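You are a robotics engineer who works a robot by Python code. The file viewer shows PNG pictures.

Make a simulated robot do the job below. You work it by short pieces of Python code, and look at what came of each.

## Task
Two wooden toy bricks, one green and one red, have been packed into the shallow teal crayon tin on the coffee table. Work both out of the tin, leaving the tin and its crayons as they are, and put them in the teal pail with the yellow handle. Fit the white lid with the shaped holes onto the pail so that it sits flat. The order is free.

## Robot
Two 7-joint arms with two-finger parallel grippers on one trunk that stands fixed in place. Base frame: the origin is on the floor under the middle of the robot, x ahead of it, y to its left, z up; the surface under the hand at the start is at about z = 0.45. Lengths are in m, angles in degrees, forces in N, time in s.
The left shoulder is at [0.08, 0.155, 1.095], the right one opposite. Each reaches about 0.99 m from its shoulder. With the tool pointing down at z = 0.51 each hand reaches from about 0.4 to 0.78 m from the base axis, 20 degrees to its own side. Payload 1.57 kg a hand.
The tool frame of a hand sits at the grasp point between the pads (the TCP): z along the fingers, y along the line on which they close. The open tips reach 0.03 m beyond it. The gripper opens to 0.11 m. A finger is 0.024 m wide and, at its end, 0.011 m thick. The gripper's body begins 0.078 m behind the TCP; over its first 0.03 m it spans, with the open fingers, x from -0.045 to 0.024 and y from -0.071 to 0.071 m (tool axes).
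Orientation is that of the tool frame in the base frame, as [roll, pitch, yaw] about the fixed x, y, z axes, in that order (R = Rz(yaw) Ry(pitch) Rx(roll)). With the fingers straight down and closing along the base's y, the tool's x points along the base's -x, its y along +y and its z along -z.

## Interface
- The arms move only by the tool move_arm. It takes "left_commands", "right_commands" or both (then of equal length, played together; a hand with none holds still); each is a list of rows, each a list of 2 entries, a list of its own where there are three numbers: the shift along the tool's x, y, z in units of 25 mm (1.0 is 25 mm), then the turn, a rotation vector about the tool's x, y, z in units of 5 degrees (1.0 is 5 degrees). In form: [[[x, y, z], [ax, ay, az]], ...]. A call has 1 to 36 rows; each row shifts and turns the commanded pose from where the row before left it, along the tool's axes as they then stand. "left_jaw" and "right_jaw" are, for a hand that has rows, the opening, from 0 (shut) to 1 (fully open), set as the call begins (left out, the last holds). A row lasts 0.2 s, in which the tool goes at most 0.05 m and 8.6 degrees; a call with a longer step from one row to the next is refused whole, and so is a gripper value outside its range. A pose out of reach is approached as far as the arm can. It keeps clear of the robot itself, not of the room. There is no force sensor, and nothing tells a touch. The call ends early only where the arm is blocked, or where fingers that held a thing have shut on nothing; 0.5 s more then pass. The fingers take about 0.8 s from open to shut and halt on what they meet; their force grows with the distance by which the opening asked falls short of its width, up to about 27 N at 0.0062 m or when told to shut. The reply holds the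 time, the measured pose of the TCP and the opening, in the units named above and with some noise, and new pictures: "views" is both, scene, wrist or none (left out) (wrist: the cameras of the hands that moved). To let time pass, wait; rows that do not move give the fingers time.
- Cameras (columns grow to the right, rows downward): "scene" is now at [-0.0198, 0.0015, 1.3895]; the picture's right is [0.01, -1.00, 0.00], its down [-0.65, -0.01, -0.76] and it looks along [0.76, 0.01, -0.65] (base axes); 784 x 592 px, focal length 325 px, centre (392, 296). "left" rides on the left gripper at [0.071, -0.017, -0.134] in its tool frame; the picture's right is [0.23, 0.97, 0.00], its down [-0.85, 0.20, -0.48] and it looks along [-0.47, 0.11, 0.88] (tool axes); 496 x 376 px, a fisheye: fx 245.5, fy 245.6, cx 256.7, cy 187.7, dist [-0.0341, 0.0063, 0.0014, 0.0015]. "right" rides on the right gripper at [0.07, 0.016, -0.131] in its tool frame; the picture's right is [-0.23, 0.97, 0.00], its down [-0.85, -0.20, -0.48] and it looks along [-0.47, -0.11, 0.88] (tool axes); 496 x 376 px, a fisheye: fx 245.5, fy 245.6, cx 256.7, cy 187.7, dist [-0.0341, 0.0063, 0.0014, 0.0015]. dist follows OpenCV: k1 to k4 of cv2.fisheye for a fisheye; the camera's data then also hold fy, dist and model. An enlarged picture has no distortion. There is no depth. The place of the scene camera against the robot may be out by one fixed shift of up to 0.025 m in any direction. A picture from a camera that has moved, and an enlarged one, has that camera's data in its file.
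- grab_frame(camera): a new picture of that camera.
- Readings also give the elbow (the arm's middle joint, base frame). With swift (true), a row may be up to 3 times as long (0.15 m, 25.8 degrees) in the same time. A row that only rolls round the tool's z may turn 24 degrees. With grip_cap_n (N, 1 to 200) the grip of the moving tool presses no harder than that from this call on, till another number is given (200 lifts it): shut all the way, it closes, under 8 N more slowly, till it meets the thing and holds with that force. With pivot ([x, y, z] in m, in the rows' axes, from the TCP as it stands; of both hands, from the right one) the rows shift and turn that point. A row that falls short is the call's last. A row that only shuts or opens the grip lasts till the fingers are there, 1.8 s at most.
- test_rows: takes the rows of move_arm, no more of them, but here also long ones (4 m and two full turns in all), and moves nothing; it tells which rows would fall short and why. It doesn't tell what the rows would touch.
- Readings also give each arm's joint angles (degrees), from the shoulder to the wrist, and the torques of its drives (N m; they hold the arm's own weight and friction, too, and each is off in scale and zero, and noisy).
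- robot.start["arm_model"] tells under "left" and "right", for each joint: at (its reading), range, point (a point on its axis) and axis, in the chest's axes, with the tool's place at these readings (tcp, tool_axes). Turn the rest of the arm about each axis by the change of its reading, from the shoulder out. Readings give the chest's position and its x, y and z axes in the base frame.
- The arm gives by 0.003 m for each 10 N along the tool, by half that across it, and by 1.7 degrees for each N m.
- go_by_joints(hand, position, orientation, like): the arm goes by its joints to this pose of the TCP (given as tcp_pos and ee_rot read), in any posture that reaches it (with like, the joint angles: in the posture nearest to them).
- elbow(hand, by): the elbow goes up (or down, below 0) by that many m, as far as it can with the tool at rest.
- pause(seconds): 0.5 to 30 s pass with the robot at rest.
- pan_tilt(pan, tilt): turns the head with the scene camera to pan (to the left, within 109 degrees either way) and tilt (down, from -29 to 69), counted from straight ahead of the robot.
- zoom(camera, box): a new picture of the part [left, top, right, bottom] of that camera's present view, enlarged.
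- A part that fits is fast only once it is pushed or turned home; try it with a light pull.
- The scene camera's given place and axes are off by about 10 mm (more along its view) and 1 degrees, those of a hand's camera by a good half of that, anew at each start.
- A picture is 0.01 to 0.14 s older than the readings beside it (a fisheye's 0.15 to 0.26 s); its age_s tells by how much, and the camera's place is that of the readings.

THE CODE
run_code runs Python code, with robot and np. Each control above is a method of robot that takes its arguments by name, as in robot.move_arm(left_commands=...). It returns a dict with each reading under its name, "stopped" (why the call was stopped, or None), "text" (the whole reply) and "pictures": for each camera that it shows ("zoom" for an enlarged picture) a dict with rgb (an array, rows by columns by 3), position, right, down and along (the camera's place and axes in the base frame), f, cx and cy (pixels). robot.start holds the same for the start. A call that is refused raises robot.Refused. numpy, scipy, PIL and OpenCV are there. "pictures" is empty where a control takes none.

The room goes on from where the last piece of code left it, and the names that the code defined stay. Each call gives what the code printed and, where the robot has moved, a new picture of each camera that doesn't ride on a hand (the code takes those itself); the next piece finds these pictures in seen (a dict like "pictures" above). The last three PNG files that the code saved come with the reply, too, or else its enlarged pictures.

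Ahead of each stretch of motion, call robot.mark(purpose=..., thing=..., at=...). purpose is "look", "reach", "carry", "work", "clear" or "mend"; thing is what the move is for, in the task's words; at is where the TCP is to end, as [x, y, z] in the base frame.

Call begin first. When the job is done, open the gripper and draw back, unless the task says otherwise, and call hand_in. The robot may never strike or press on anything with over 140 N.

Request:
begin()

```text
The code runs in /workdir/runs/start0.
t: 0.0
left_tcp_pos: [0.5266, 0.2161, 0.7855]
left_ee_rot: [-180.0, -0.1, -180.0]
left_opening: 0.11
left_joint angles: [1.1, 44.1, -10.1, 117.3, -6.7, 17.7, -2.0]
left_joint torques: [-4.17, -18.97, 1.05, -3.4, -0.16, -0.02, 0.24]
left_elbow: [0.3799, 0.2092, 1.3442]
right_tcp_pos: [0.5641, -0.1813, 0.8173]
right_ee_rot: [180.0, 0.0, -180.0]
right_opening: 0.11
right_joint angles: [-5.1, 43.2, -11.5, 111.4, -3.0, 25.3, -0.6]
right_joint torques: [-4.5, -26.44, 0.48, -1.48, 0.31, -0.06, -0.07]
right_elbow: [0.3755, -0.1755, 1.3535]
chest position: [0.0846, -0.0001, 1.0988]
chest axes: [[1.0, -0.0004, -0.0037], [0.0004, 1.0, -0.0001], [0.0037, 0.0001, 1.0]]
head pan, tilt: [0.7, 40.5]
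at 0 s; pictures: scene
```

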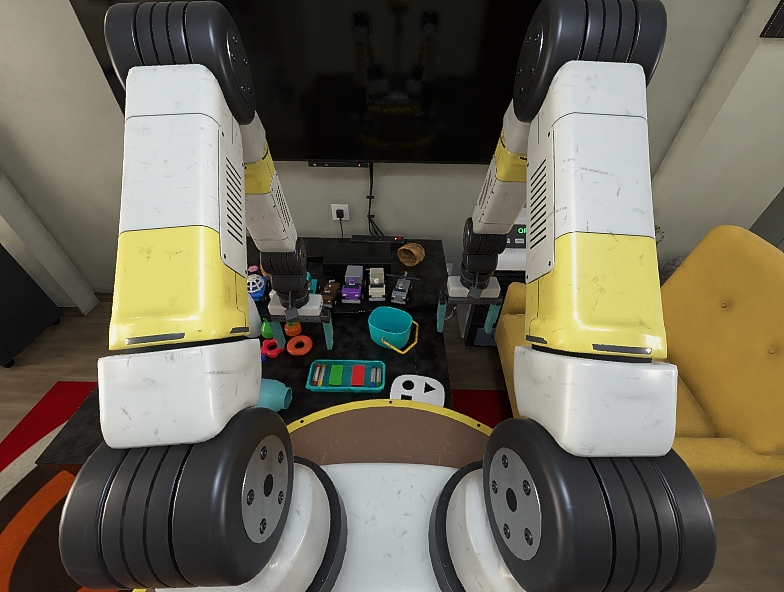

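```python
from PIL import Image
import json
def save(p,name,scale=1):
    im=Image.fromarray(np.asarray(p['rgb']).astype(np.uint8))
    if scale!=1: im=im.resize((im.width*scale,im.height*scale),Image.LANCZOS)
    im.save(name)
z=robot.zoom(camera='scene',box=[290,290,460,420])
print(z['text'])
Z0=z['pictures']['zoom']
print({k:v for k,v in Z0.items() if k!='rgb'})
save(Z0,'z0.png')
L0=robot.grab_frame(camera='left')['pictures']['left']
R0=robot.grab_frame(camera='right')['pictures']['right']
save(L0,'l0.png',2);save(R0,'r0.png',2)
print({k:v for k,v in L0.items() if k!='rgb'})
print({k:v for k,v in R0.items() if k!='rgb'})
print(robot.start.keys()); print(robot.start['arm_model'])
```

```text
4.55 times; it has an f, cx and cy of its own
{'position': array([-0.0198,  0.0015,  1.3895]), 'right': array([ 1.120e-02, -9.999e-01,  1.000e-04]), 'down': array([-0.6522, -0.0074, -0.758 ]), 'along': array([ 0.758 ,  0.0085, -0.6523]), 'f': 1478.0, 'cx': 469.4, 'cy': 27.3, 'age_s': 0.045}
{'position': array([0.4559, 0.2024, 0.9187]), 'right': array([-0.2271,  0.9738, -0.0012]), 'down': array([0.8558, 0.2002, 0.477 ]), 'along': array([ 0.4648,  0.1074, -0.8789]), 'f': 245.5, 'cx': 256.7, 'cy': 187.7, 'fy': 245.6, 'dist': array([-0.0341,  0.0063,  0.0014,  0.0015]), 'model': 'fisheye', 'age_s': 0.208}
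{'position': array([ 0.4948, -0.1652,  0.9468]), 'right': array([ 2.272e-01,  9.739e-01, -8.000e-04]), 'down': array([ 0.8556, -0.1992,  0.4778]), 'along': array([ 0.4651, -0.1092, -0.8785]), 'f': 245.5, 'cx': 256.7, 'cy': 187.7, 'fy': 245.6, 'dist': array([-0.0341,  0.0063,  0.0014,  0.0015]), 'model': 'fisheye', 'age_s': 0.21}
dict_keys(['stopped', 'text', 't', 'left_tcp_pos', 'left_ee_rot', 'left_opening', 'left_joint angles', 'left_joint torques', 'left_elbow', 'right_tcp_pos', 'right_ee_rot', 'right_opening', 'right_joint angles', 'right_joint torques', 'right_elbow', 'chest position', 'chest axes', 'head pan, tilt', 'pictures', 'arm_model'])
{'left': {'at': [1.08, 44.09, -10.12, 117.32, -6.69, 17.66, -1.98], 'range': [[-129.0, 129.0], [-84.0, 118.0], [-147.0, 147.0], [2.0, 147.0], [-164.0, 164.0], [-115.0, 115.0], [-172.0, 172.0]], 'point': [[-0.0034, 0.131, -0.1527], [-0.004, 0.1549, -0.0046], [0.0776, 0.1699, 0.0789], [0.295, 0.2078, 0.2466], [0.3657, 0.2147, 0.1526], [0.4388, 0.2172, -0.0723], [0.4393, 0.2172, -0.1423]], 'axis': [[-0.0036, 0.1592, 0.9872], [-0.0183, 0.9871, -0.1592], [-0.693, -0.1273, -0.7096], [-0.1446, 0.9888, -0.0362], [-0.3093, -0.0105, 0.9509], [-0.0341, 0.9994, -0.0001], [-0.0064, -0.0001, 1.0]], 'slides': [False, False, False, False, False, False, False], 'tcp': [0.4404, 0.2172, -0.3153], 'tool_axes': [[-1.0, 0.0004, -0.0064], [0.0004, 1.0, 0.0001], [0.0064, 0.0001, -1.0]]}, 'right': {'at': [-5.14, 43.24, -11.52, 111.39, -2.99, 25.3, -0.55], 'range': [[-129.0, 129.0], [-84.0, 118.0], [-147.0, 147.0], [2.0, 147.0], [-164.0, 164.0], [-115.0, 115.0], [-172.0, 172.0]], 'point': [[-0.0034, -0.1312, -0.1527], [-0.004, -0.1551, -0.0046], [0.076, -0.1617, 0.0814], [0.2908, -0.1779, 0.256], [0.3736, -0.1807, 0.1723], [0.476, -0.1817, -0.0409], [0.4765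, -0.1817, -0.1109]], 'axis': [[0.0036, 0.1594, -0.9872], [-0.0901, 0.9832, 0.1585], [0.6797, -0.0556, 0.7314], [0.057, 0.9981, 0.0228], [0.433, -0.0041, -0.9014], [0.01, 1.0, 0.0002], [0.0062, 0.0002, -1.0]], 'slides': [False, False, False, False, False, False, False], 'tcp': [0.4775, -0.1817, -0.2839], 'tool_axes': [[-1.0, 0.0004, -0.0062], [0.0004, 1.0, 0.0002], [0.0062, 0.0002, -1.0]]}}
at 0 s; pictures: z0.png, l0.png, r0.png
```

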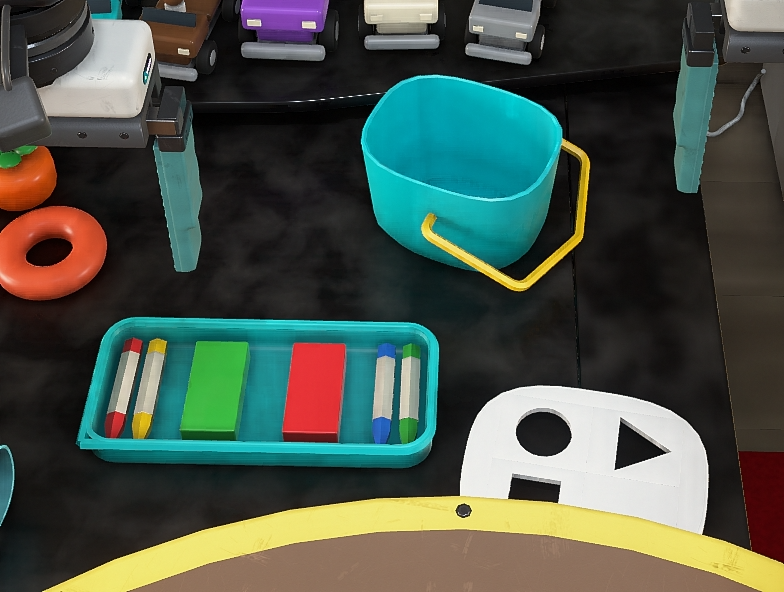

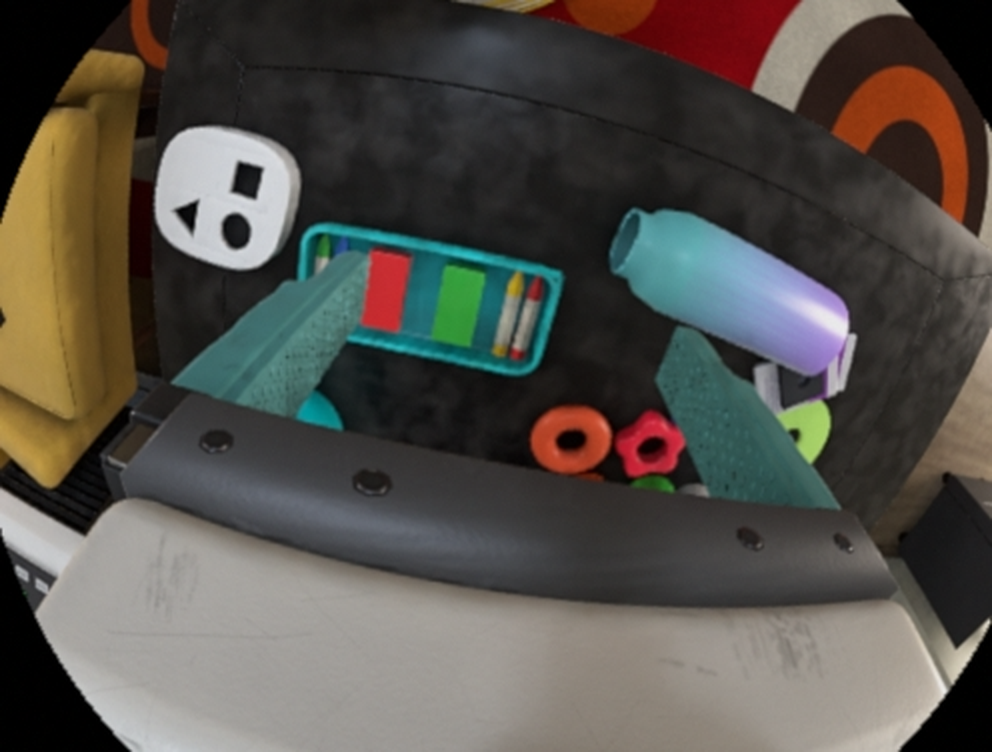

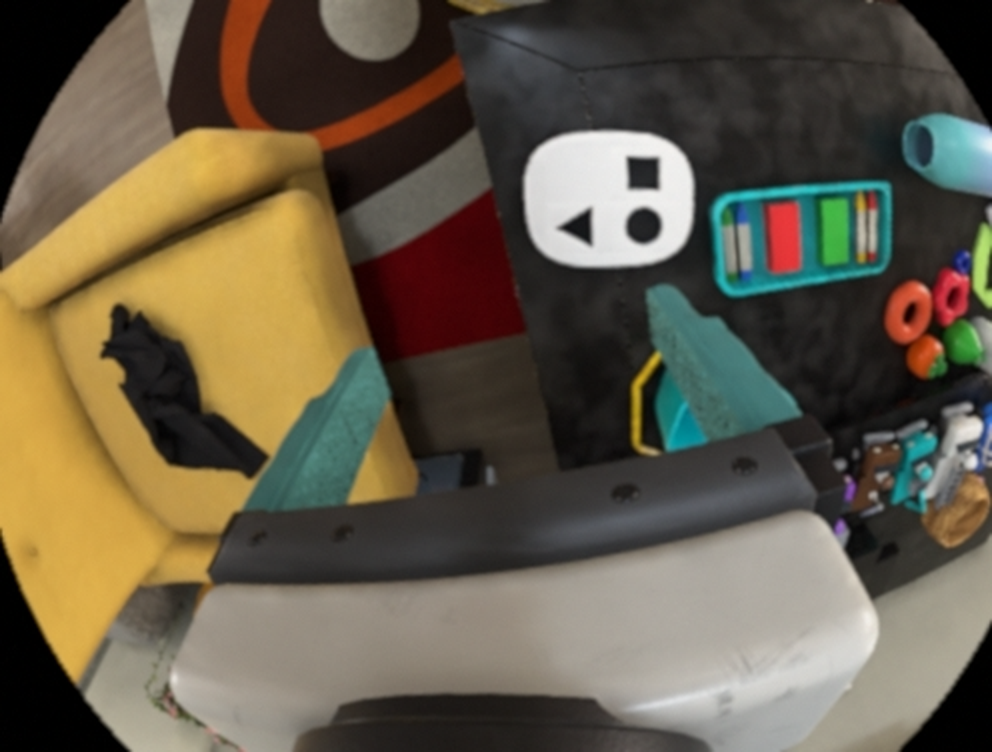

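```python
import cv2
from scipy.spatial.transform import Rotation as Rot
def ray(p,u,v):
    if p.get('model')=='fisheye':
        K=np.array([[p['f'],0,p['cx']],[0,p['fy'],p['cy']],[0,0,1]])
        x,y=cv2.fisheye.undistortPoints(np.array([[[u,v]]],float),K,np.array(p['dist'],float))[0,0]
    else:
        x,y=(u-p['cx'])/p['f'],(v-p['cy'])/p.get('fy',p['f'])
    d=x*np.array(p['right'])+y*np.array(p['down'])+np.array(p['along'])
    return np.array(p['position']),d/np.linalg.norm(d)
def onz(p,u,v,z):
    o,d=ray(p,u,v); return o+d*(z-o[2])/d[2]
def tri(*obs):
    A=np.zeros((3,3));b=np.zeros(3);rs=[]
    for p,u,v in obs:
        o,d=ray(p,u,v);M=np.eye(3)-np.outer(d,d);A+=M;b+=M@o;rs.append((o,M))
    X=np.linalg.solve(A,b)
    return X,[float(np.linalg.norm(M@(X-o))) for o,M in rs]
def proj(p,X):
    X=np.atleast_2d(X)-np.array(p['position'])
    c=np.stack([X@np.array(p['right']),X@np.array(p['down']),X@np.array(p['along'])],1)
    if p.get('model')=='fisheye':
        K=np.array([[p['f'],0,p['cx']],[0,p['fy'],p['cy']],[0,0,1]])
        return cv2.fisheye.distortPoints((c[:,:2]/c[:,2:])[None],K,np.array(p['dist'],float))[0]
    return np.stack([p['cx']+p['f']*c[:,0]/c[:,2],p['cy']+p.get('fy',p['f'])*c[:,1]/c[:,2]],1)
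def meta(p): return {k:v for k,v in p.items() if k!='rgb'}
def zm(cam,box,name=None):
    p=robot.zoom(camera=cam,box=box)['pictures']['zoom']
    if name: save(p,name)
    return p
np.set_printoptions(precision=4,suppress=True)
ZL=zm('left',[140,90,300,210],'a.png')
ZR=zm('right',[340,70,460,160],'b.png')
ZS=zm('scene',[296,340,396,415],'c.png')
for p in (ZL,ZR,ZS): print(meta(p),p['rgb'].shape)
```

```text
{'position': array([0.4559, 0.2024, 0.9187]), 'right': array([-0.2271,  0.9738, -0.0012]), 'down': array([0.8558, 0.2002, 0.477 ]), 'along': array([ 0.4648,  0.1074, -0.8789]), 'f': 664.2, 'cx': 369.6, 'cy': 369.4, 'age_s': 0.208} (496, 496, 3)
{'position': array([ 0.4948, -0.1652,  0.9468]), 'right': array([ 0.2272,  0.9739, -0.0008]), 'down': array([ 0.8556, -0.1992,  0.4778]), 'along': array([ 0.4651, -0.1092, -0.8785]), 'f': 529.8, 'cx': -188.9, 'cy': 477.5, 'age_s': 0.21} (496, 496, 3)
{'position': array([-0.0198,  0.0015,  1.3895]), 'right': array([ 0.0112, -0.9999,  0.0001]), 'down': array([-0.6522, -0.0074, -0.758 ]), 'along': array([ 0.758 ,  0.0085, -0.6523]), 'f': 2544.6, 'cx': 752.6, 'cy': -343.0, 'age_s': 0.045} (592, 784, 3)
at 0 s; pictures: a.png, b.png, c.png
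```

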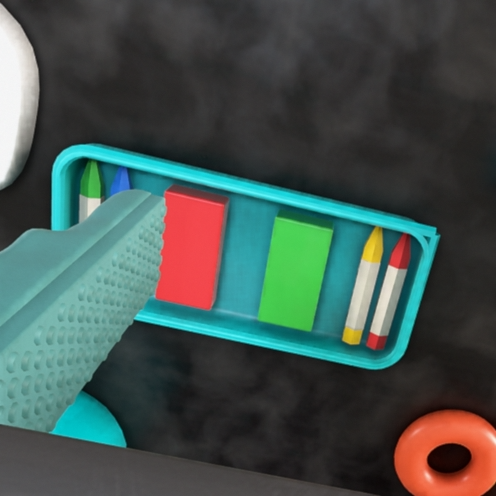

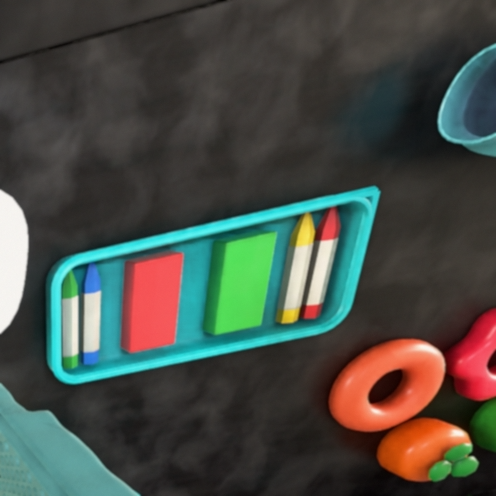

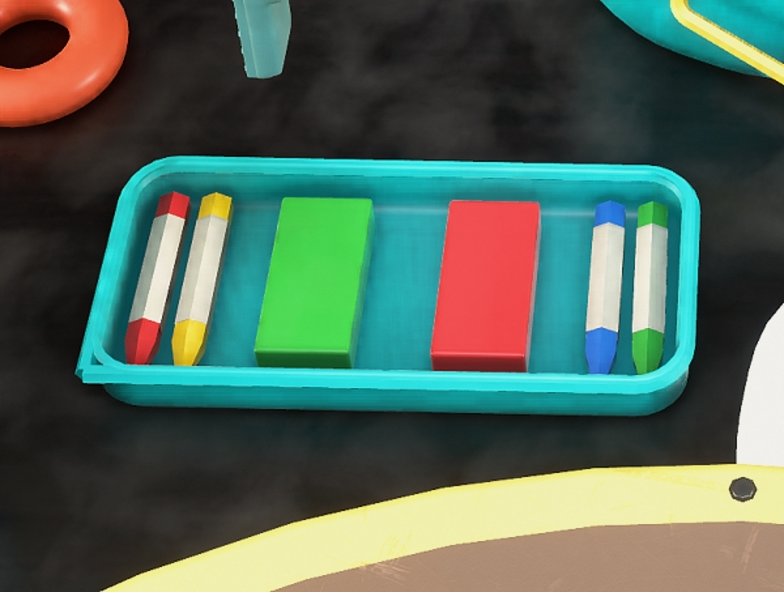

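```python
pts={'g_fl':((283,198),(311,331),(261,324)),'g_fr':((373,199),(258,320),(215,334)),'g_nr':((351,352),(276,217),(226,240)),'g_nl':((256,350),(333,228),(277,232)),
'r_fl':((449,201),(212,309),(174,344)),'r_fr':((540,202),(155,298),(129,353)),'r_nr':((527,355),(166,191),(133,261)),'r_nl':((431,353),(225,204),(183,252))}
for k,(s,l,r) in pts.items():
    X,e=tri((ZS,*s),(ZL,*l),(ZR,*r)); X2,e2=tri((ZL,*l),(ZR,*r))
    print(k,X,np.array(e),X2,np.array(e2))
ZL2=zm('left',[60,45,170,150],'a.png')
ZR2=zm('right',[250,50,360,150],'b.png')
ZS2=zm('scene',[360,295,430,360],'c.png')
for p in (ZL2,ZR2,ZS2): print(meta(p),p['rgb'].shape)
```

```text
g_fl [0.6882 0.2134 0.4524] [0.0086 0.0095 0.0061] [0.6867 0.2081 0.4533] [0.0066 0.0066]
g_fr [0.6867 0.1719 0.4553] [0.0087 0.0093 0.0066] [0.6856 0.1668 0.4559] [0.0066 0.0066]
g_nr [0.6051 0.1717 0.4558] [0.0084 0.0095 0.007 ] [0.6044 0.1673 0.4546] [0.0071 0.0071]
g_nl [0.6066 0.2129 0.454 ] [0.0082 0.0116 0.0087] [0.6056 0.2084 0.4535] [0.0093 0.0093]
r_fl [0.6866 0.1367 0.4551] [0.0095 0.0102 0.0079] [0.6859 0.1313 0.4553] [0.0076 0.0076]
r_fr [0.6843 0.0949 0.4593] [0.0098 0.0094 0.0081] [0.6841 0.0893 0.4594] [0.0071 0.0071]
r_nr [0.6032 0.0952 0.4591] [0.0092 0.0094 0.008 ] [0.603  0.0902 0.4571] [0.0072 0.0072]
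r_nl [0.6046 0.1362 0.4577] [0.0092 0.0106 0.0087] [0.6041 0.1312 0.4568] [0.0084 0.0084]
{'position': array([0.4559, 0.2024, 0.9187]), 'right': array([-0.2271,  0.9738, -0.0012]), 'down': array([0.8558, 0.2002, 0.477 ]), 'along': array([ 0.4648,  0.1074, -0.8789]), 'f': 532.8, 'cx': 694.9, 'cy': 543.2, 'age_s': 0.208} (496, 496, 3)
{'position': array([ 0.4948, -0.1652,  0.9468]), 'right': array([ 0.2272,  0.9739, -0.0008]), 'down': array([ 0.8556, -0.1992,  0.4778]), 'along': array([ 0.4651, -0.1092, -0.8785]), 'f': 903.3, 'cx': 27.7, 'cy': 629.6, 'age_s': 0.21} (496, 496, 3)
{'position': array([-0.0198,  0.0015,  1.3895]), 'right': array([ 0.0112, -0.9999,  0.0001]), 'down': array([-0.6522, -0.0074, -0.758 ]), 'along': array([ 0.758 ,  0.0085, -0.6523]), 'f': 2956.0, 'cx': 364.7, 'cy': 9.1, 'age_s': 0.045} (592, 784, 3)
at 0 s; pictures: a.png, b.png, c.png
```

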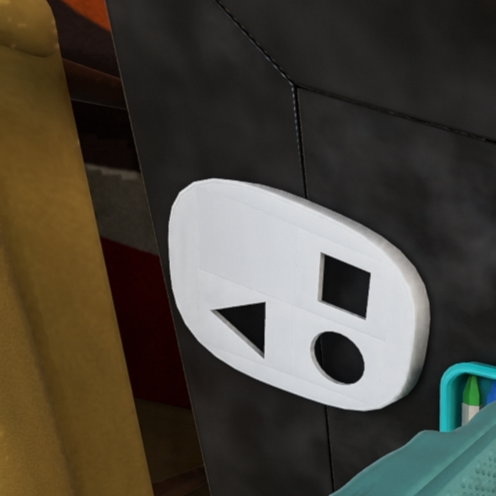

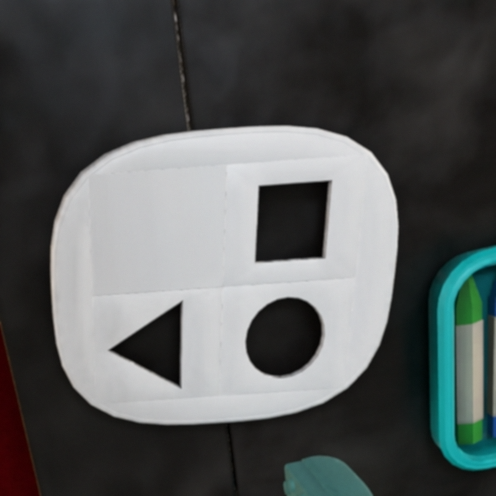

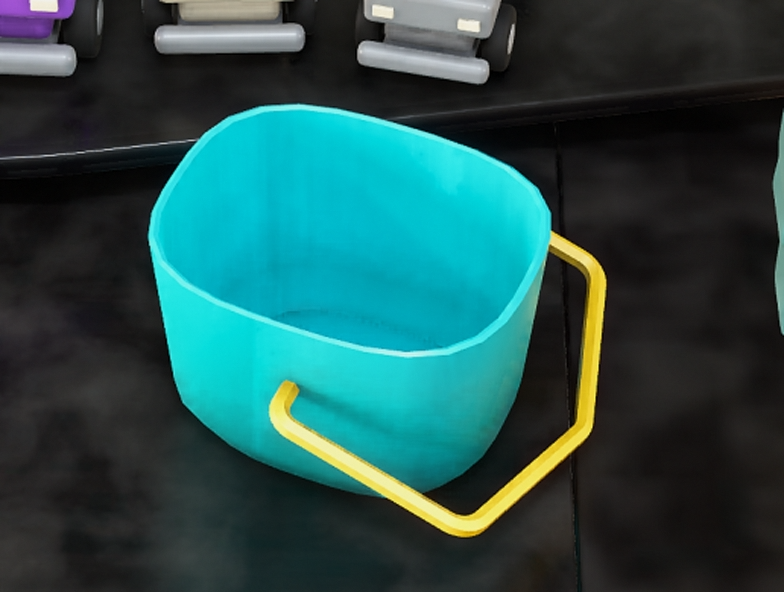

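```python
S=robot.start
def pose(r,h):
    return np.array(r[h+'_tcp_pos'],float),Rot.from_euler('xyz',r[h+'_ee_rot'],degrees=True).as_matrix()
from PIL import ImageDraw
def overlay(p,polys,name,scale=2,col=(255,0,0)):
    im=Image.fromarray(p['rgb']).resize((p['rgb'].shape[1]*scale,p['rgb'].shape[0]*scale),Image.LANCZOS)
    d=ImageDraw.Draw(im)
    for P in polys:
        uv=(proj(p,P)+0.5)*scale-0.5
        if len(uv)==1: d.ellipse([uv[0,0]-2,uv[0,1]-2,uv[0,0]+2,uv[0,1]+2],outline=col)
        else: d.line([tuple(x) for x in uv],fill=col,width=1)
    im.save(name)
def fingerpolys(t,R,op):
    out=[]
    for s in (-1,1):
        y=s*op/2
        for P in ([[0.012,y,-0.03],[0.012,y,0.03],[-0.012,y,0.03],[-0.012,y,-0.03]],[[0.012,y,0.03],[0.012,y+s*0.011,0.03],[-0.012,y+s*.011,0.03],[-0.012,y,0.03]]):
            out.append(t+np.array(P)@R.T)
    return out
tL,RL=pose(S,'left');tR,RR=pose(S,'right')
FL1=zm('left',[120,100,220,200]);FL2=zm('left',[300,140,400,240])
overlay(FL1,fingerpolys(tL,RL,0.11),'a.png');overlay(FL2,fingerpolys(tL,RL,0.11),'b.png')
FS=zm('scene',[420,260,520,345]);overlay(FS,fingerpolys(tR,RR,0.11),'c.png',1)
```

```text
at 0 s; pictures: a.png, b.png, c.png
```

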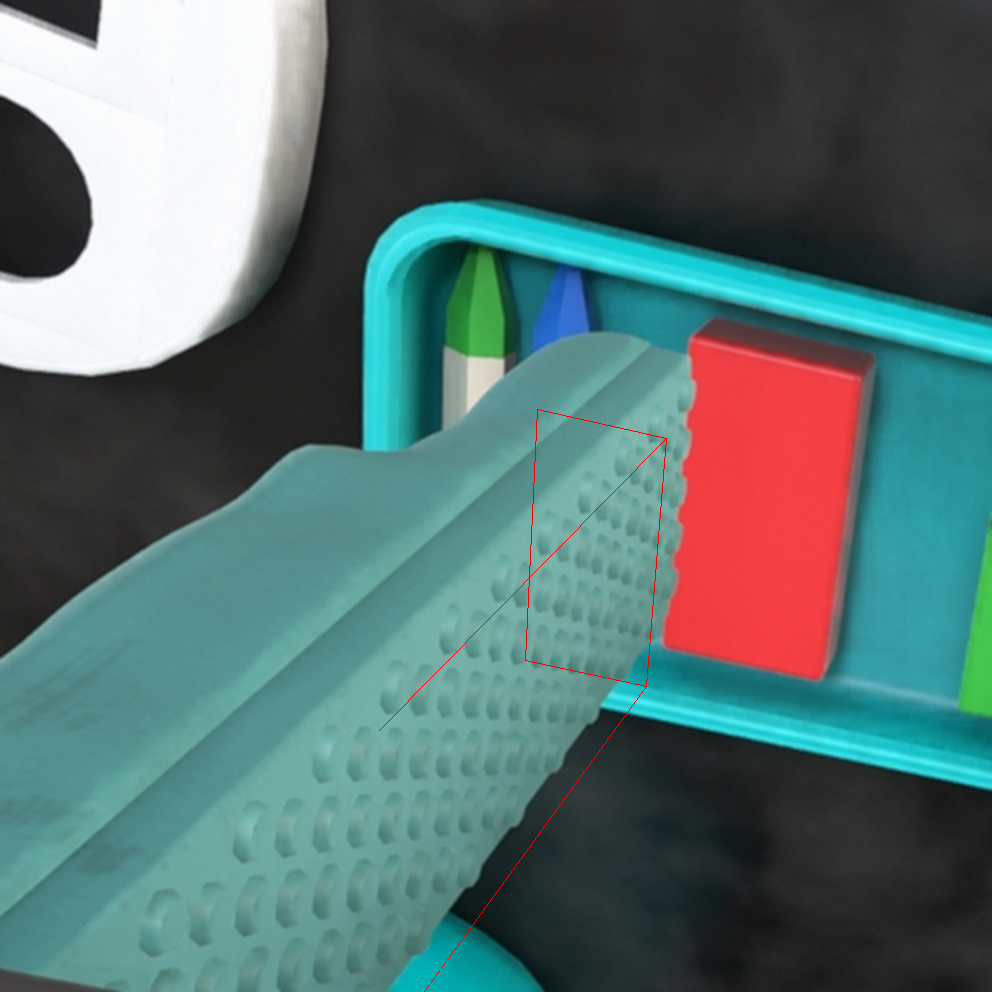

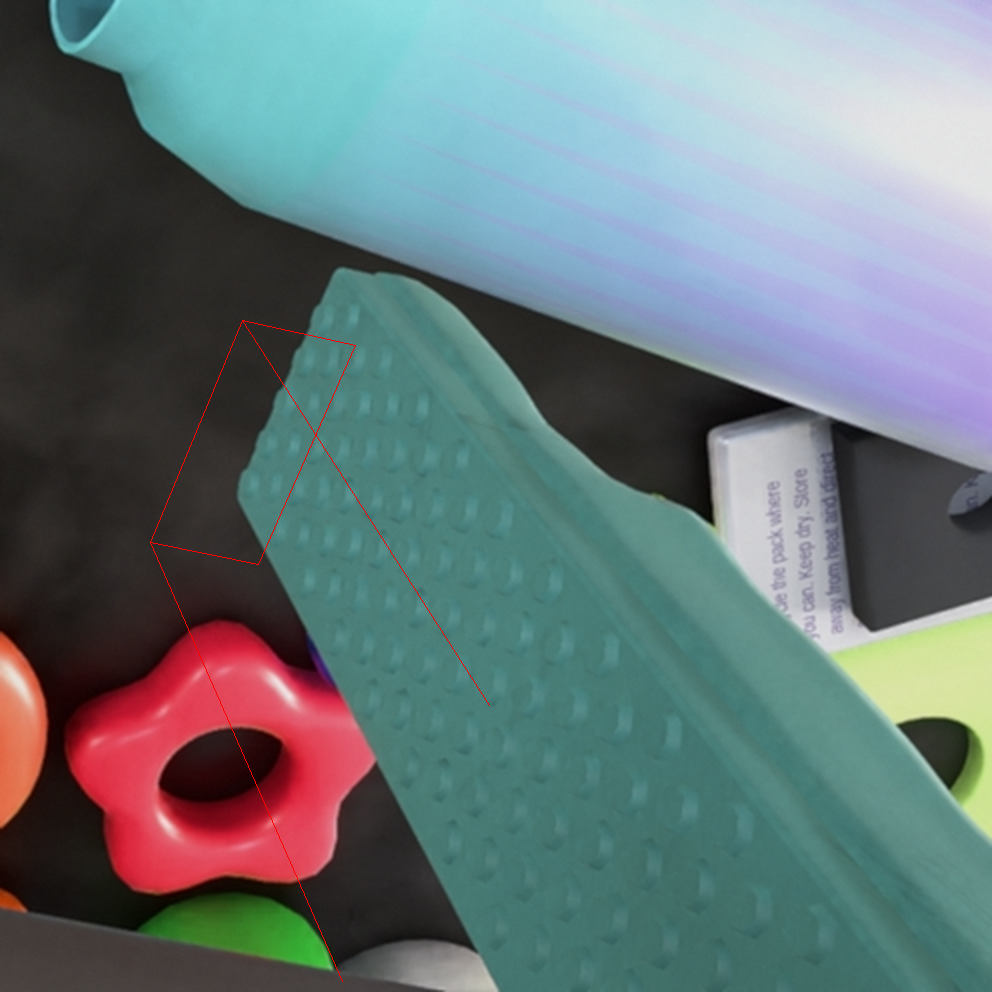

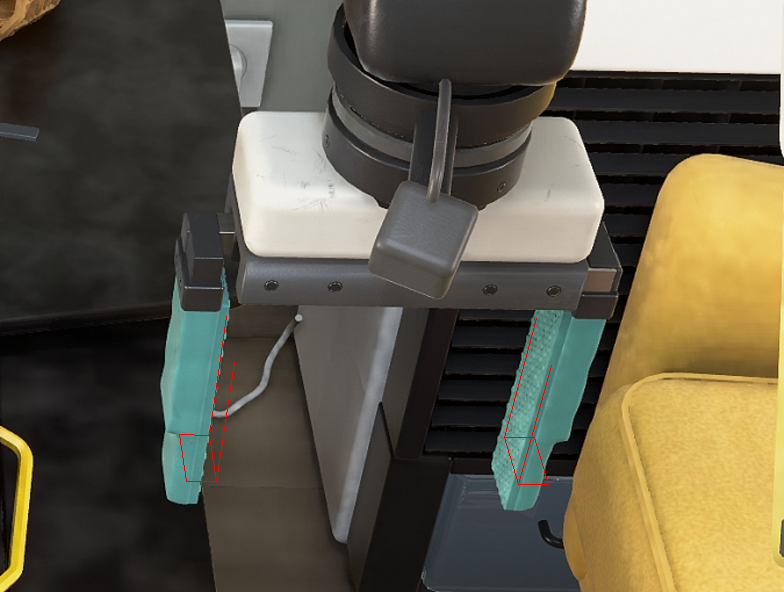

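```python
FR1=zm('right',[120,150,220,250]);FR2=zm('right',[300,120,400,220])
overlay(FR1,fingerpolys(tR,RR,0.11),'a.png');overlay(FR2,fingerpolys(tR,RR,0.11),'b.png')
FS2=zm('scene',[255,280,355,360]);overlay(FS2,fingerpolys(tL,RL,0.11),'c.png',1)
```

```text
at 0 s; pictures: a.png, b.png, c.png
```

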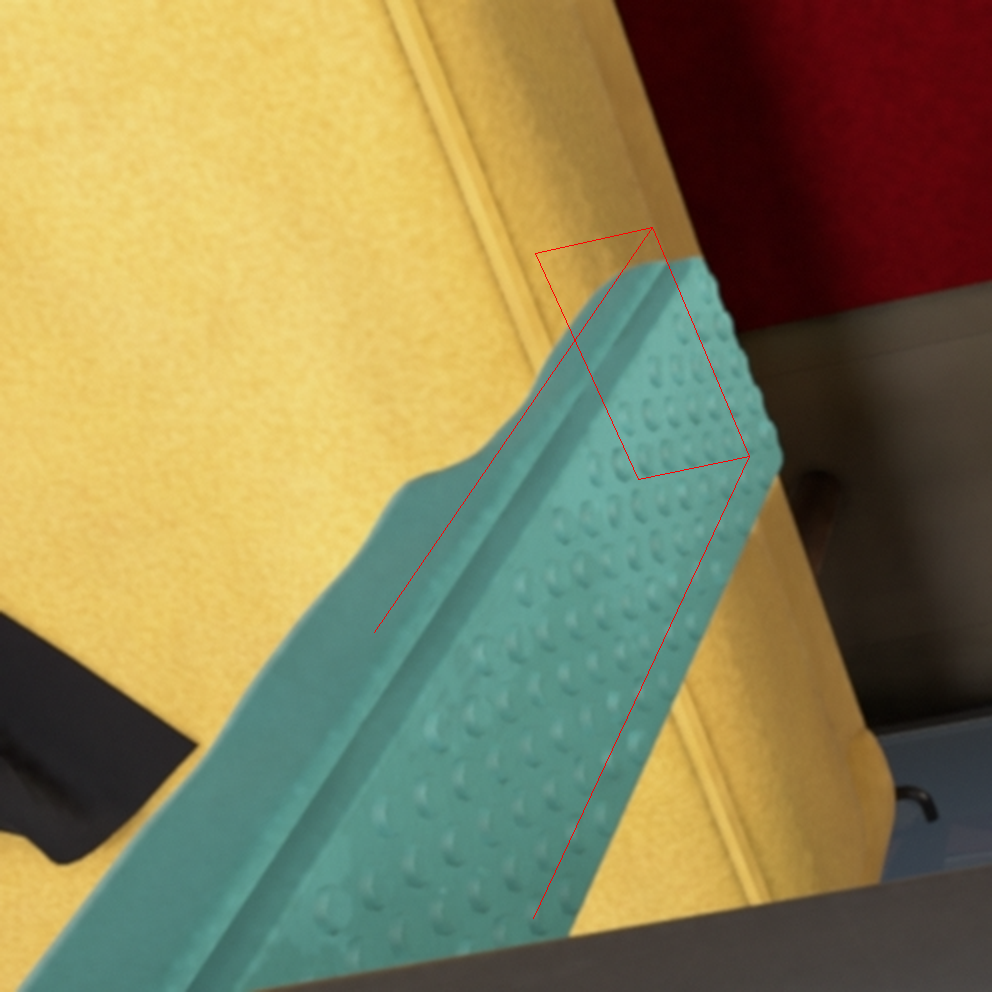

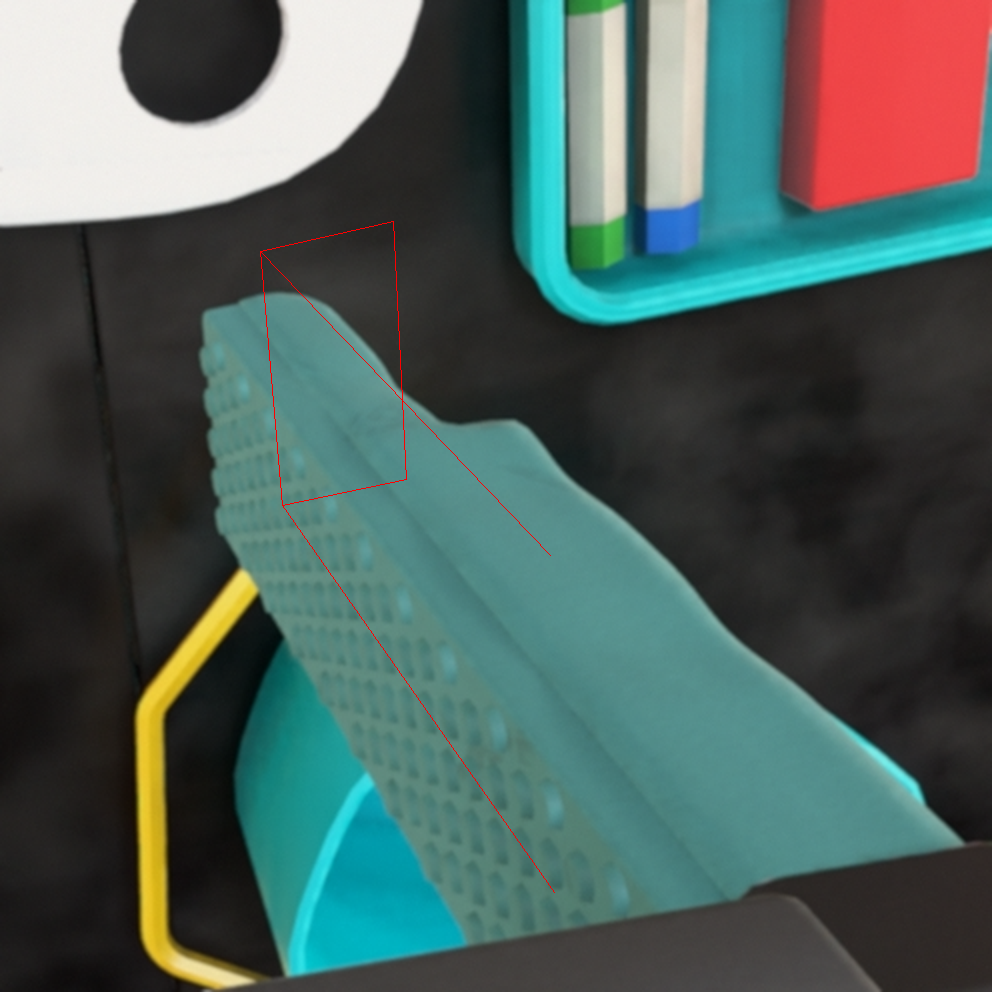

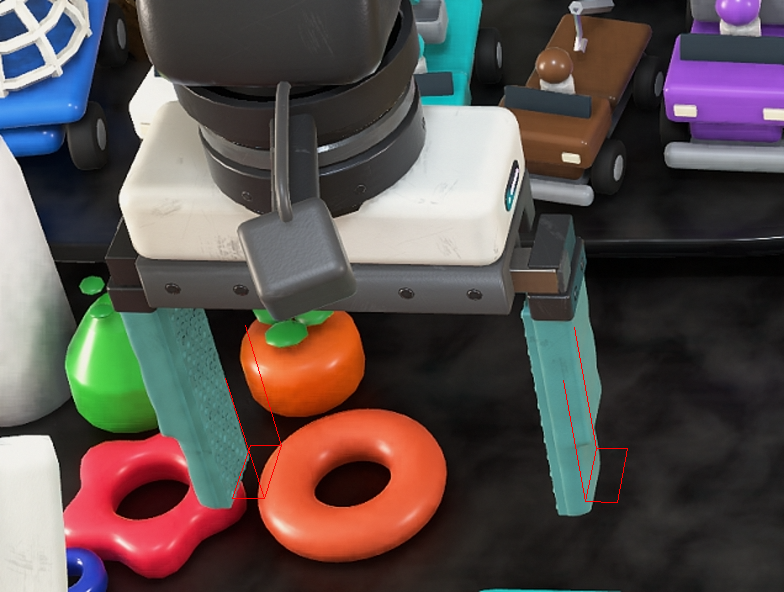

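```python
ZS3=zm('scene',[385,365,450,415],'a.png')
save(ZL2,'b.png',2);save(ZR2,'c.png',2)
```

```text
at 0 s; pictures: a.png, b.png, c.png
```

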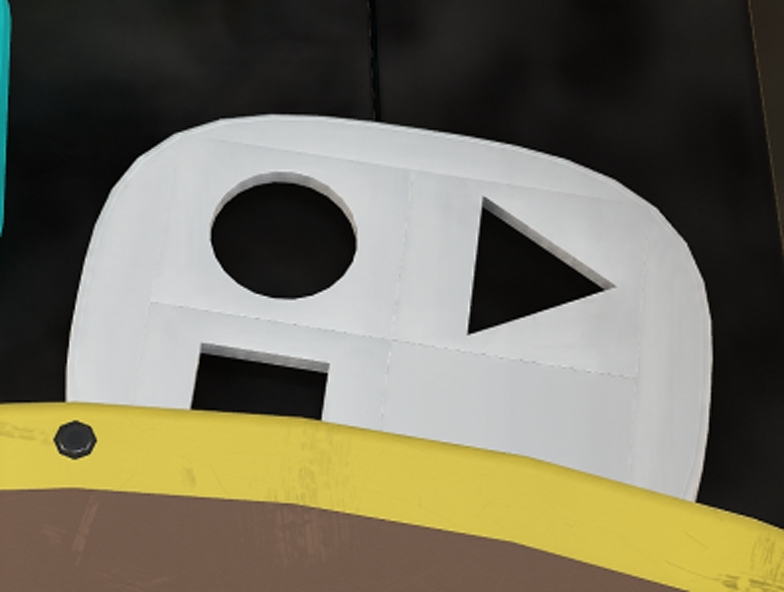

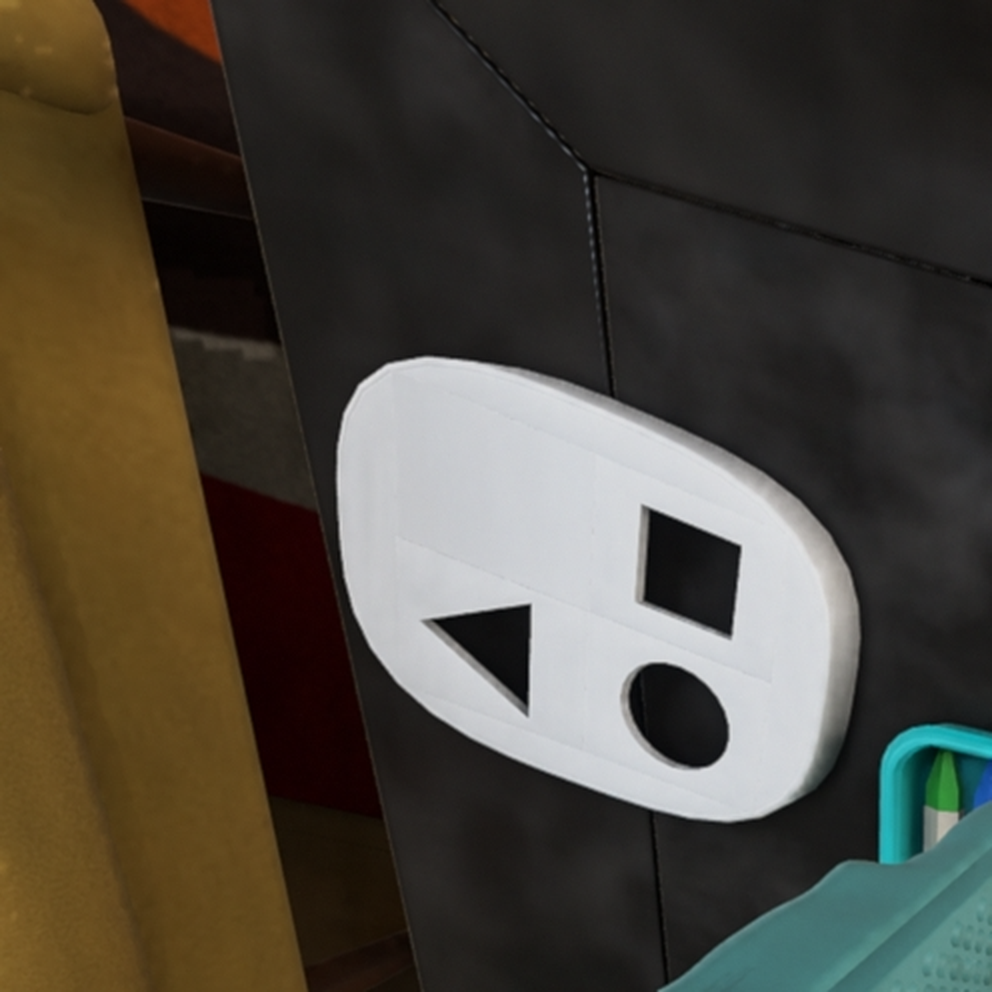

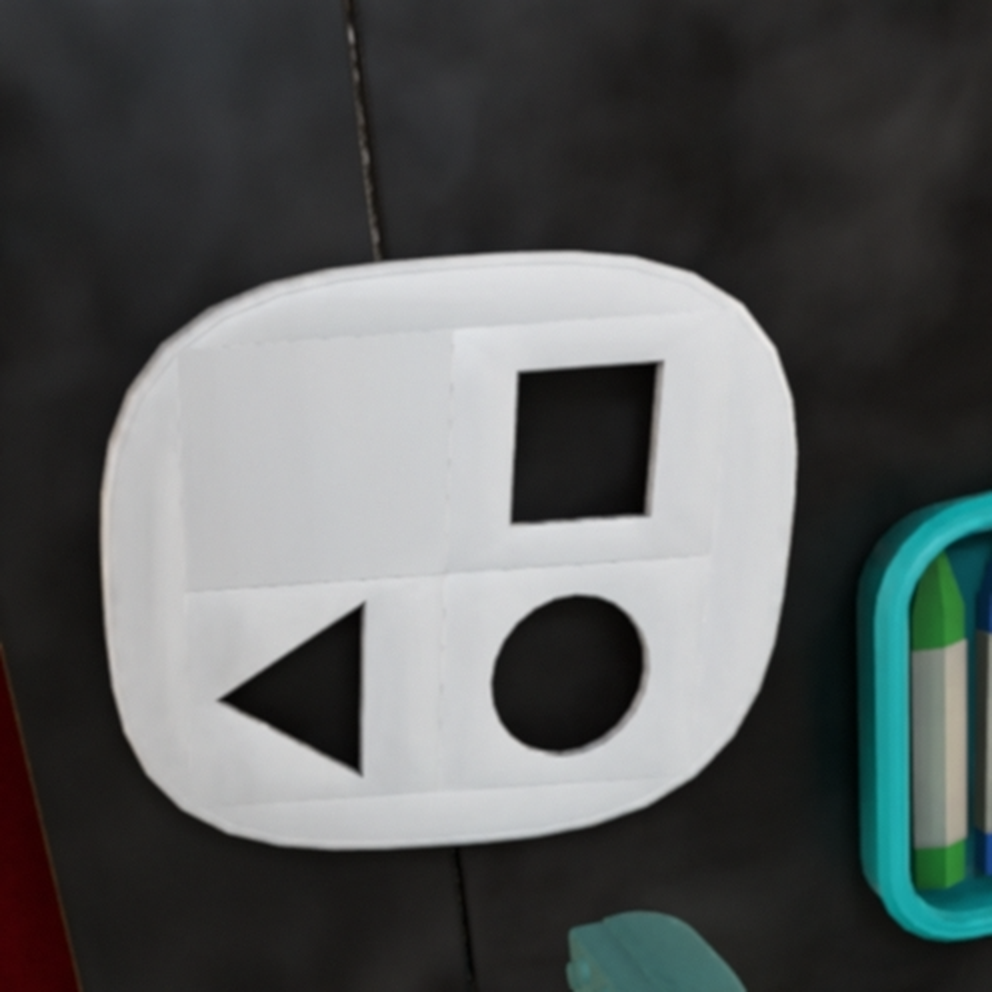

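```python
from scipy.optimize import least_squares
for p in (Z0,ZS,ZS2,ZS3,FS,FS2): p['cam']='scene'
for p in (L0,ZL,ZL2,FL1,FL2): p['cam']='left'
for p in (R0,ZR,ZR2,FR1,FR2): p['cam']='right'
def zm(cam,box,name=None,scale=1):
    p=robot.zoom(camera=cam,box=[int(round(b)) for b in box])['pictures']['zoom'];p['cam']=cam
    if name: save(p,name,scale)
    return p
def grab(cam,name=None,scale=2):
    p=robot.grab_frame(camera=cam)['pictures'][cam];p['cam']=cam
    if name: save(p,name,scale)
    return p
CAL={c:np.zeros(6) for c in ('scene','left','right')}
def cor(p,cal=None):
    d=(cal or CAL)[p['cam']]
    Rc=np.stack([p['right'],p['down'],p['along']],1)
    U,_,Vt=np.linalg.svd(Rc);Rc=U@Vt
    Rn=Rc@Rot.from_rotvec(d[:3]).as_matrix()
    q=dict(p);q['position']=np.array(p['position'])+Rc@d[3:];q['right'],q['down'],q['along']=Rn.T
    return q
OBS=[] # (pic,name,u,v,sigma)
def add(p,name,u,v,s=1,sig=1.0): OBS.append((p,name,(u+.5)/s-.5,(v+.5)/s-.5,sig))
for k,(s,l,r) in pts.items():
    add(ZS,k,*s,sig=2)
    if k!='r_fr': add(ZL,k,*l,sig=1.5)
    add(ZR,k,*r,sig=1.5)
lid={'t_tip':((617,286),(420,621),(217,700)),'t_far':((483,196),(528,717),(363,778)),'t_near':((468,335),(531,603),(368,600)),
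's_fl':((201,343),(732,639),(651,516)),'s_fr':((330,363),(637,600),(511,524)),'s_nl':(None,(741,545),(665,360)),'s_nr':(None,(641,503),(518,372))}
for k,(s,l,r) in lid.items():
    if s: add(ZS3,k,*s,sig=1.5)
    add(ZL2,k,*l,s=2,sig=.7);add(ZR2,k,*r,s=2,sig=.7)
add(ZL2,'seam',590,172,2,1);add(R0,'seam',579,69,2,1)
TOBS=[] # (pic, t,R, op, key, u,v,sig)
def addt(p,t,R,op,key,u,v,s=1,sig=1.): TOBS.append((p,t,R,op,key,(u+.5)/s-.5,(v+.5)/s-.5,sig))
addt(FL1,tL,RL,.11,(1,-1),690,354,2,2);addt(FL1,tL,RL,.11,(-1,-1),672,612,2,4)
addt(FL2,tL,RL,.11,(1,1),339,266,2,2);addt(FL2,tL,RL,.11,(-1,1),236,493,2,2)
addt(FR1,tR,RR,.11,(1,-1),702,255,2,2);addt(FR1,tR,RR,.11,(-1,-1),784,464,2,2)
addt(FR2,tR,RR,.11,(1,1),202,312,2,2);addt(FR2,tR,RR,.11,(-1,1),221,537,2,4)
addt(FS,tR,RR,.11,(1,1),198,503,1,2.5);addt(FS,tR,RR,.11,(1,-1),502,510,1,2.5)
addt(FS2,tL,RL,.11,(1,1),231,508,1,2.5);addt(FS2,tL,RL,.11,(1,-1),558,516,1,2.5)
for i,(a,b,c,d) in enumerate(zip([(843,543),(750,539),(371,482),(216,441)],[(744,466),(625,493),(343,533),(258,538)],[(271,285),(335,286),(490,290),(554,291)],[(172,289),(240,290),(406,293),(474,294)])):
    addt(L0,tL,RL,.11,'sc%d'%i,*a,2,1.5);addt(R0,tR,RR,.11,'sc%d'%i,*b,2,1.5);addt(FS,tR,RR,.11,'sc%d'%i,*c,1,1.5);addt(FS2,tL,RL,.11,'sc%d'%i,*d,1,1.5)
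LEVEL=[['t_tip','t_far','t_near','s_fl','s_fr','s_nl','s_nr'],list(pts.keys())]
def BA(verbose=True):
    global CAL,PT,FG,SC
    names=sorted({o[1] for o in OBS if sum(q[1]==o[1] for q in OBS)>1})
    X0=[tri(*[(cor(o[0]),o[2],o[3]) for o in OBS if o[1]==n])[0] for n in names]
    x0=np.concatenate([CAL['scene'],CAL['left'],CAL['right'],[.012,0,.03],np.array([[.024,y,-.07] for y in (.05,.028,-.028,-.05)]).ravel(),np.ravel(X0)])
    def un(x): return {'scene':x[:6],'left':x[6:12],'right':x[12:18]},x[18:21],x[21:33].reshape(4,3),dict(zip(names,x[33:].reshape(-1,3)))
    def res(x,det=False):
        cal,fg,sc,P=un(x);r=[];cache={};D=[]
        def C(p):
            if id(p) not in cache: cache[id(p)]=cor(p,cal)
            return cache[id(p)]
        for p,n,u,v,s in OBS:
            if n in P:
                e=(proj(C(p),P[n])[0]-[u,v]);r+=list(e/s);D.append((p['cam'],n,e,s))
        for p,t,R,op,k,u,v,s in TOBS:
            X=sc[int(k[2])] if isinstance(k,str) else np.array([k[0]*fg[0],k[1]*(op/2+fg[1]),fg[2]])
            e=(proj(C(p),t+R@X)[0]-[u,v]);r+=list(e/s);D.append((p['cam'],k,e,s))
        if det: return D
        r+=list(cal['scene']/([.02]*3+[.02]*3))+list(cal['left']/([.012]*3+[.007]*3))+list(cal['right']/([.012]*3+[.007]*3))
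        r+=list((fg-[.012,0,.03])/[.001,.0007,.001])
        for g in LEVEL:
            z=np.array([P[n][2] for n in g if n in P]);r+=list((z-z.mean())/.0005)
        return np.array(r)
    s=least_squares(res,x0,loss='soft_l1',f_scale=2,x_scale=.01)
    CAL,FG,SC,PT=un(s.x)
    sd=np.sqrt(np.diag(np.linalg.inv(s.jac.T@s.jac)));c2,_,_,P2=un(sd)
    if verbose:
        print('cost',s.cost,len(s.fun))
        for c in CAL: print(c,np.degrees(CAL[c][:3]),CAL[c][3:],'sd',np.degrees(c2[c][:3]),c2[c][3:])
        print(FG,SC)
        for n in names: print(n,PT[n],P2[n])
        for d in res(s.x,True):
            if np.linalg.norm(d[2])/d[3]>2: print('big',d)
BA()
```

```text
cost 19.211840346822015 180
scene [-0.181   0.0897 -0.7411] [ 0.0053 -0.0079  0.0087] sd [0.3513 0.2019 0.0456] [0.0031 0.0051 0.0013]
left [-0.5622  0.1552 -0.3727] [-0.0057  0.0032  0.0088] sd [0.3555 0.1554 0.1015] [0.0005 0.0011 0.0012]
right [-0.0735 -0.2205 -0.3454] [ 0.0015 -0.0019 -0.0172] sd [0.3416 0.1988 0.1209] [0.0007 0.0012 0.0013]
[0.0118 0.0004 0.0301] [[ 0.0234  0.0457 -0.0862]
 [ 0.0236  0.025  -0.0864]
 [ 0.0232 -0.0252 -0.0859]
 [ 0.0231 -0.0458 -0.086 ]]
g_fl [0.6798 0.2058 0.4734] [0.0025 0.0012 0.0026]
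g_fr [0.6802 0.1665 0.4734] [0.0025 0.0011 0.0026]
g_nl [0.6016 0.2051 0.4735] [0.0021 0.001  0.0026]
g_nr [0.6016 0.1658 0.4734] [0.0021 0.001  0.0025]
r_fl [0.6803 0.1325 0.4733] [0.0025 0.0011 0.0026]
r_fr [0.6807 0.0925 0.4733] [0.0025 0.0012 0.0026]
r_nl [0.6018 0.1318 0.4734] [0.0021 0.0009 0.0025]
r_nr [0.6018 0.0921 0.4733] [0.0021 0.001  0.0025]
s_fl [ 0.5688 -0.0329  0.4793] [0.002  0.0007 0.0021]
s_fr [ 0.5631 -0.0669  0.4794] [0.002  0.0007 0.0021]
s_nl [ 0.5347 -0.0275  0.4796] [0.0019 0.0007 0.0021]
s_nr [ 0.5294 -0.0618  0.4795] [0.002  0.0007 0.0021]
seam [ 0.4347 -0.0863  0.4503] [0.0022 0.0018 0.0037]
t_far [ 0.6169 -0.1116  0.4795] [0.0021 0.0009 0.0022]
t_near [ 0.5728 -0.1044  0.4796] [0.002  0.0008 0.0022]
t_tip [ 0.5889 -0.1459  0.4796] [0.0021 0.0009 0.0022]
big ('right', 'r_nr', array([1.3096, 2.8039]), 1.5)
at 0 s; pictures: none, as the robot has not moved
```

```python
def ortho(p,c,half,z,name=None,res=0.00025,yaw=0,grid=0.01,polys=()):
    # up = +x (turned by yaw), left = +y
    hx,hy=(half,half) if np.isscalar(half) else half
    nx,ny=int(2*hx/res),int(2*hy/res)
    a=hx-(np.arange(nx))*res;b=hy-(np.arange(ny))*res
    A,B=np.meshgrid(a,b,indexing='ij');cs,sn=np.cos(np.radians(yaw)),np.sin(np.radians(yaw))
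    X=np.stack([c[0]+cs*A-sn*B,c[1]+sn*A+cs*B,np.full_like(A,z)],-1).reshape(-1,3)
    uv=proj(cor(p),X).reshape(nx,ny,2).astype(np.float32)
    im=cv2.remap(np.ascontiguousarray(p['rgb']),uv[...,0],uv[...,1],cv2.INTER_CUBIC)
    if name:
        I=Image.fromarray(im);d=ImageDraw.Draw(I,'RGBA')
        if grid:
            for k in range(-int(hx/grid),int(hx/grid)+1):
                r=(hx-k*grid)/res;d.line([0,r,ny,r],fill=(255,255,0,150 if k==0 else 50));d.text((2,r),'%d'%(k*grid*1000),fill=(255,128,0,255))
            for k in range(-int(hy/grid),int(hy/grid)+1):
                r=(hy-k*grid)/res;d.line([r,0,r,nx],fill=(255,255,0,150 if k==0 else 50));d.text((r,2),'%d'%(k*grid*1000),fill=(255,128,0,255))
        for P in polys:
            P=np.array(P)[:,:2]-np.array(c)[:2];aa=cs*P[:,0]+sn*P[:,1];bb=-sn*P[:,0]+cs*P[:,1]
            d.line(list(zip((hy-bb)/res,(hx-aa)/res)),fill=(255,0,255,255))
        I.save(name)
    return im
ortho(ZR2,(0.57,-0.08),0.11,0.4795,'a.png',yaw=-9.3)
ortho(ZL,(0.64,0.15),(0.08,0.15),0.4734,'b.png')
ortho(ZL2,(0.57,-0.08),0.11,0.4795,'c.png',yaw=-9.3);
```

```text
at 0 s; pictures: a.png, b.png, c.png
```

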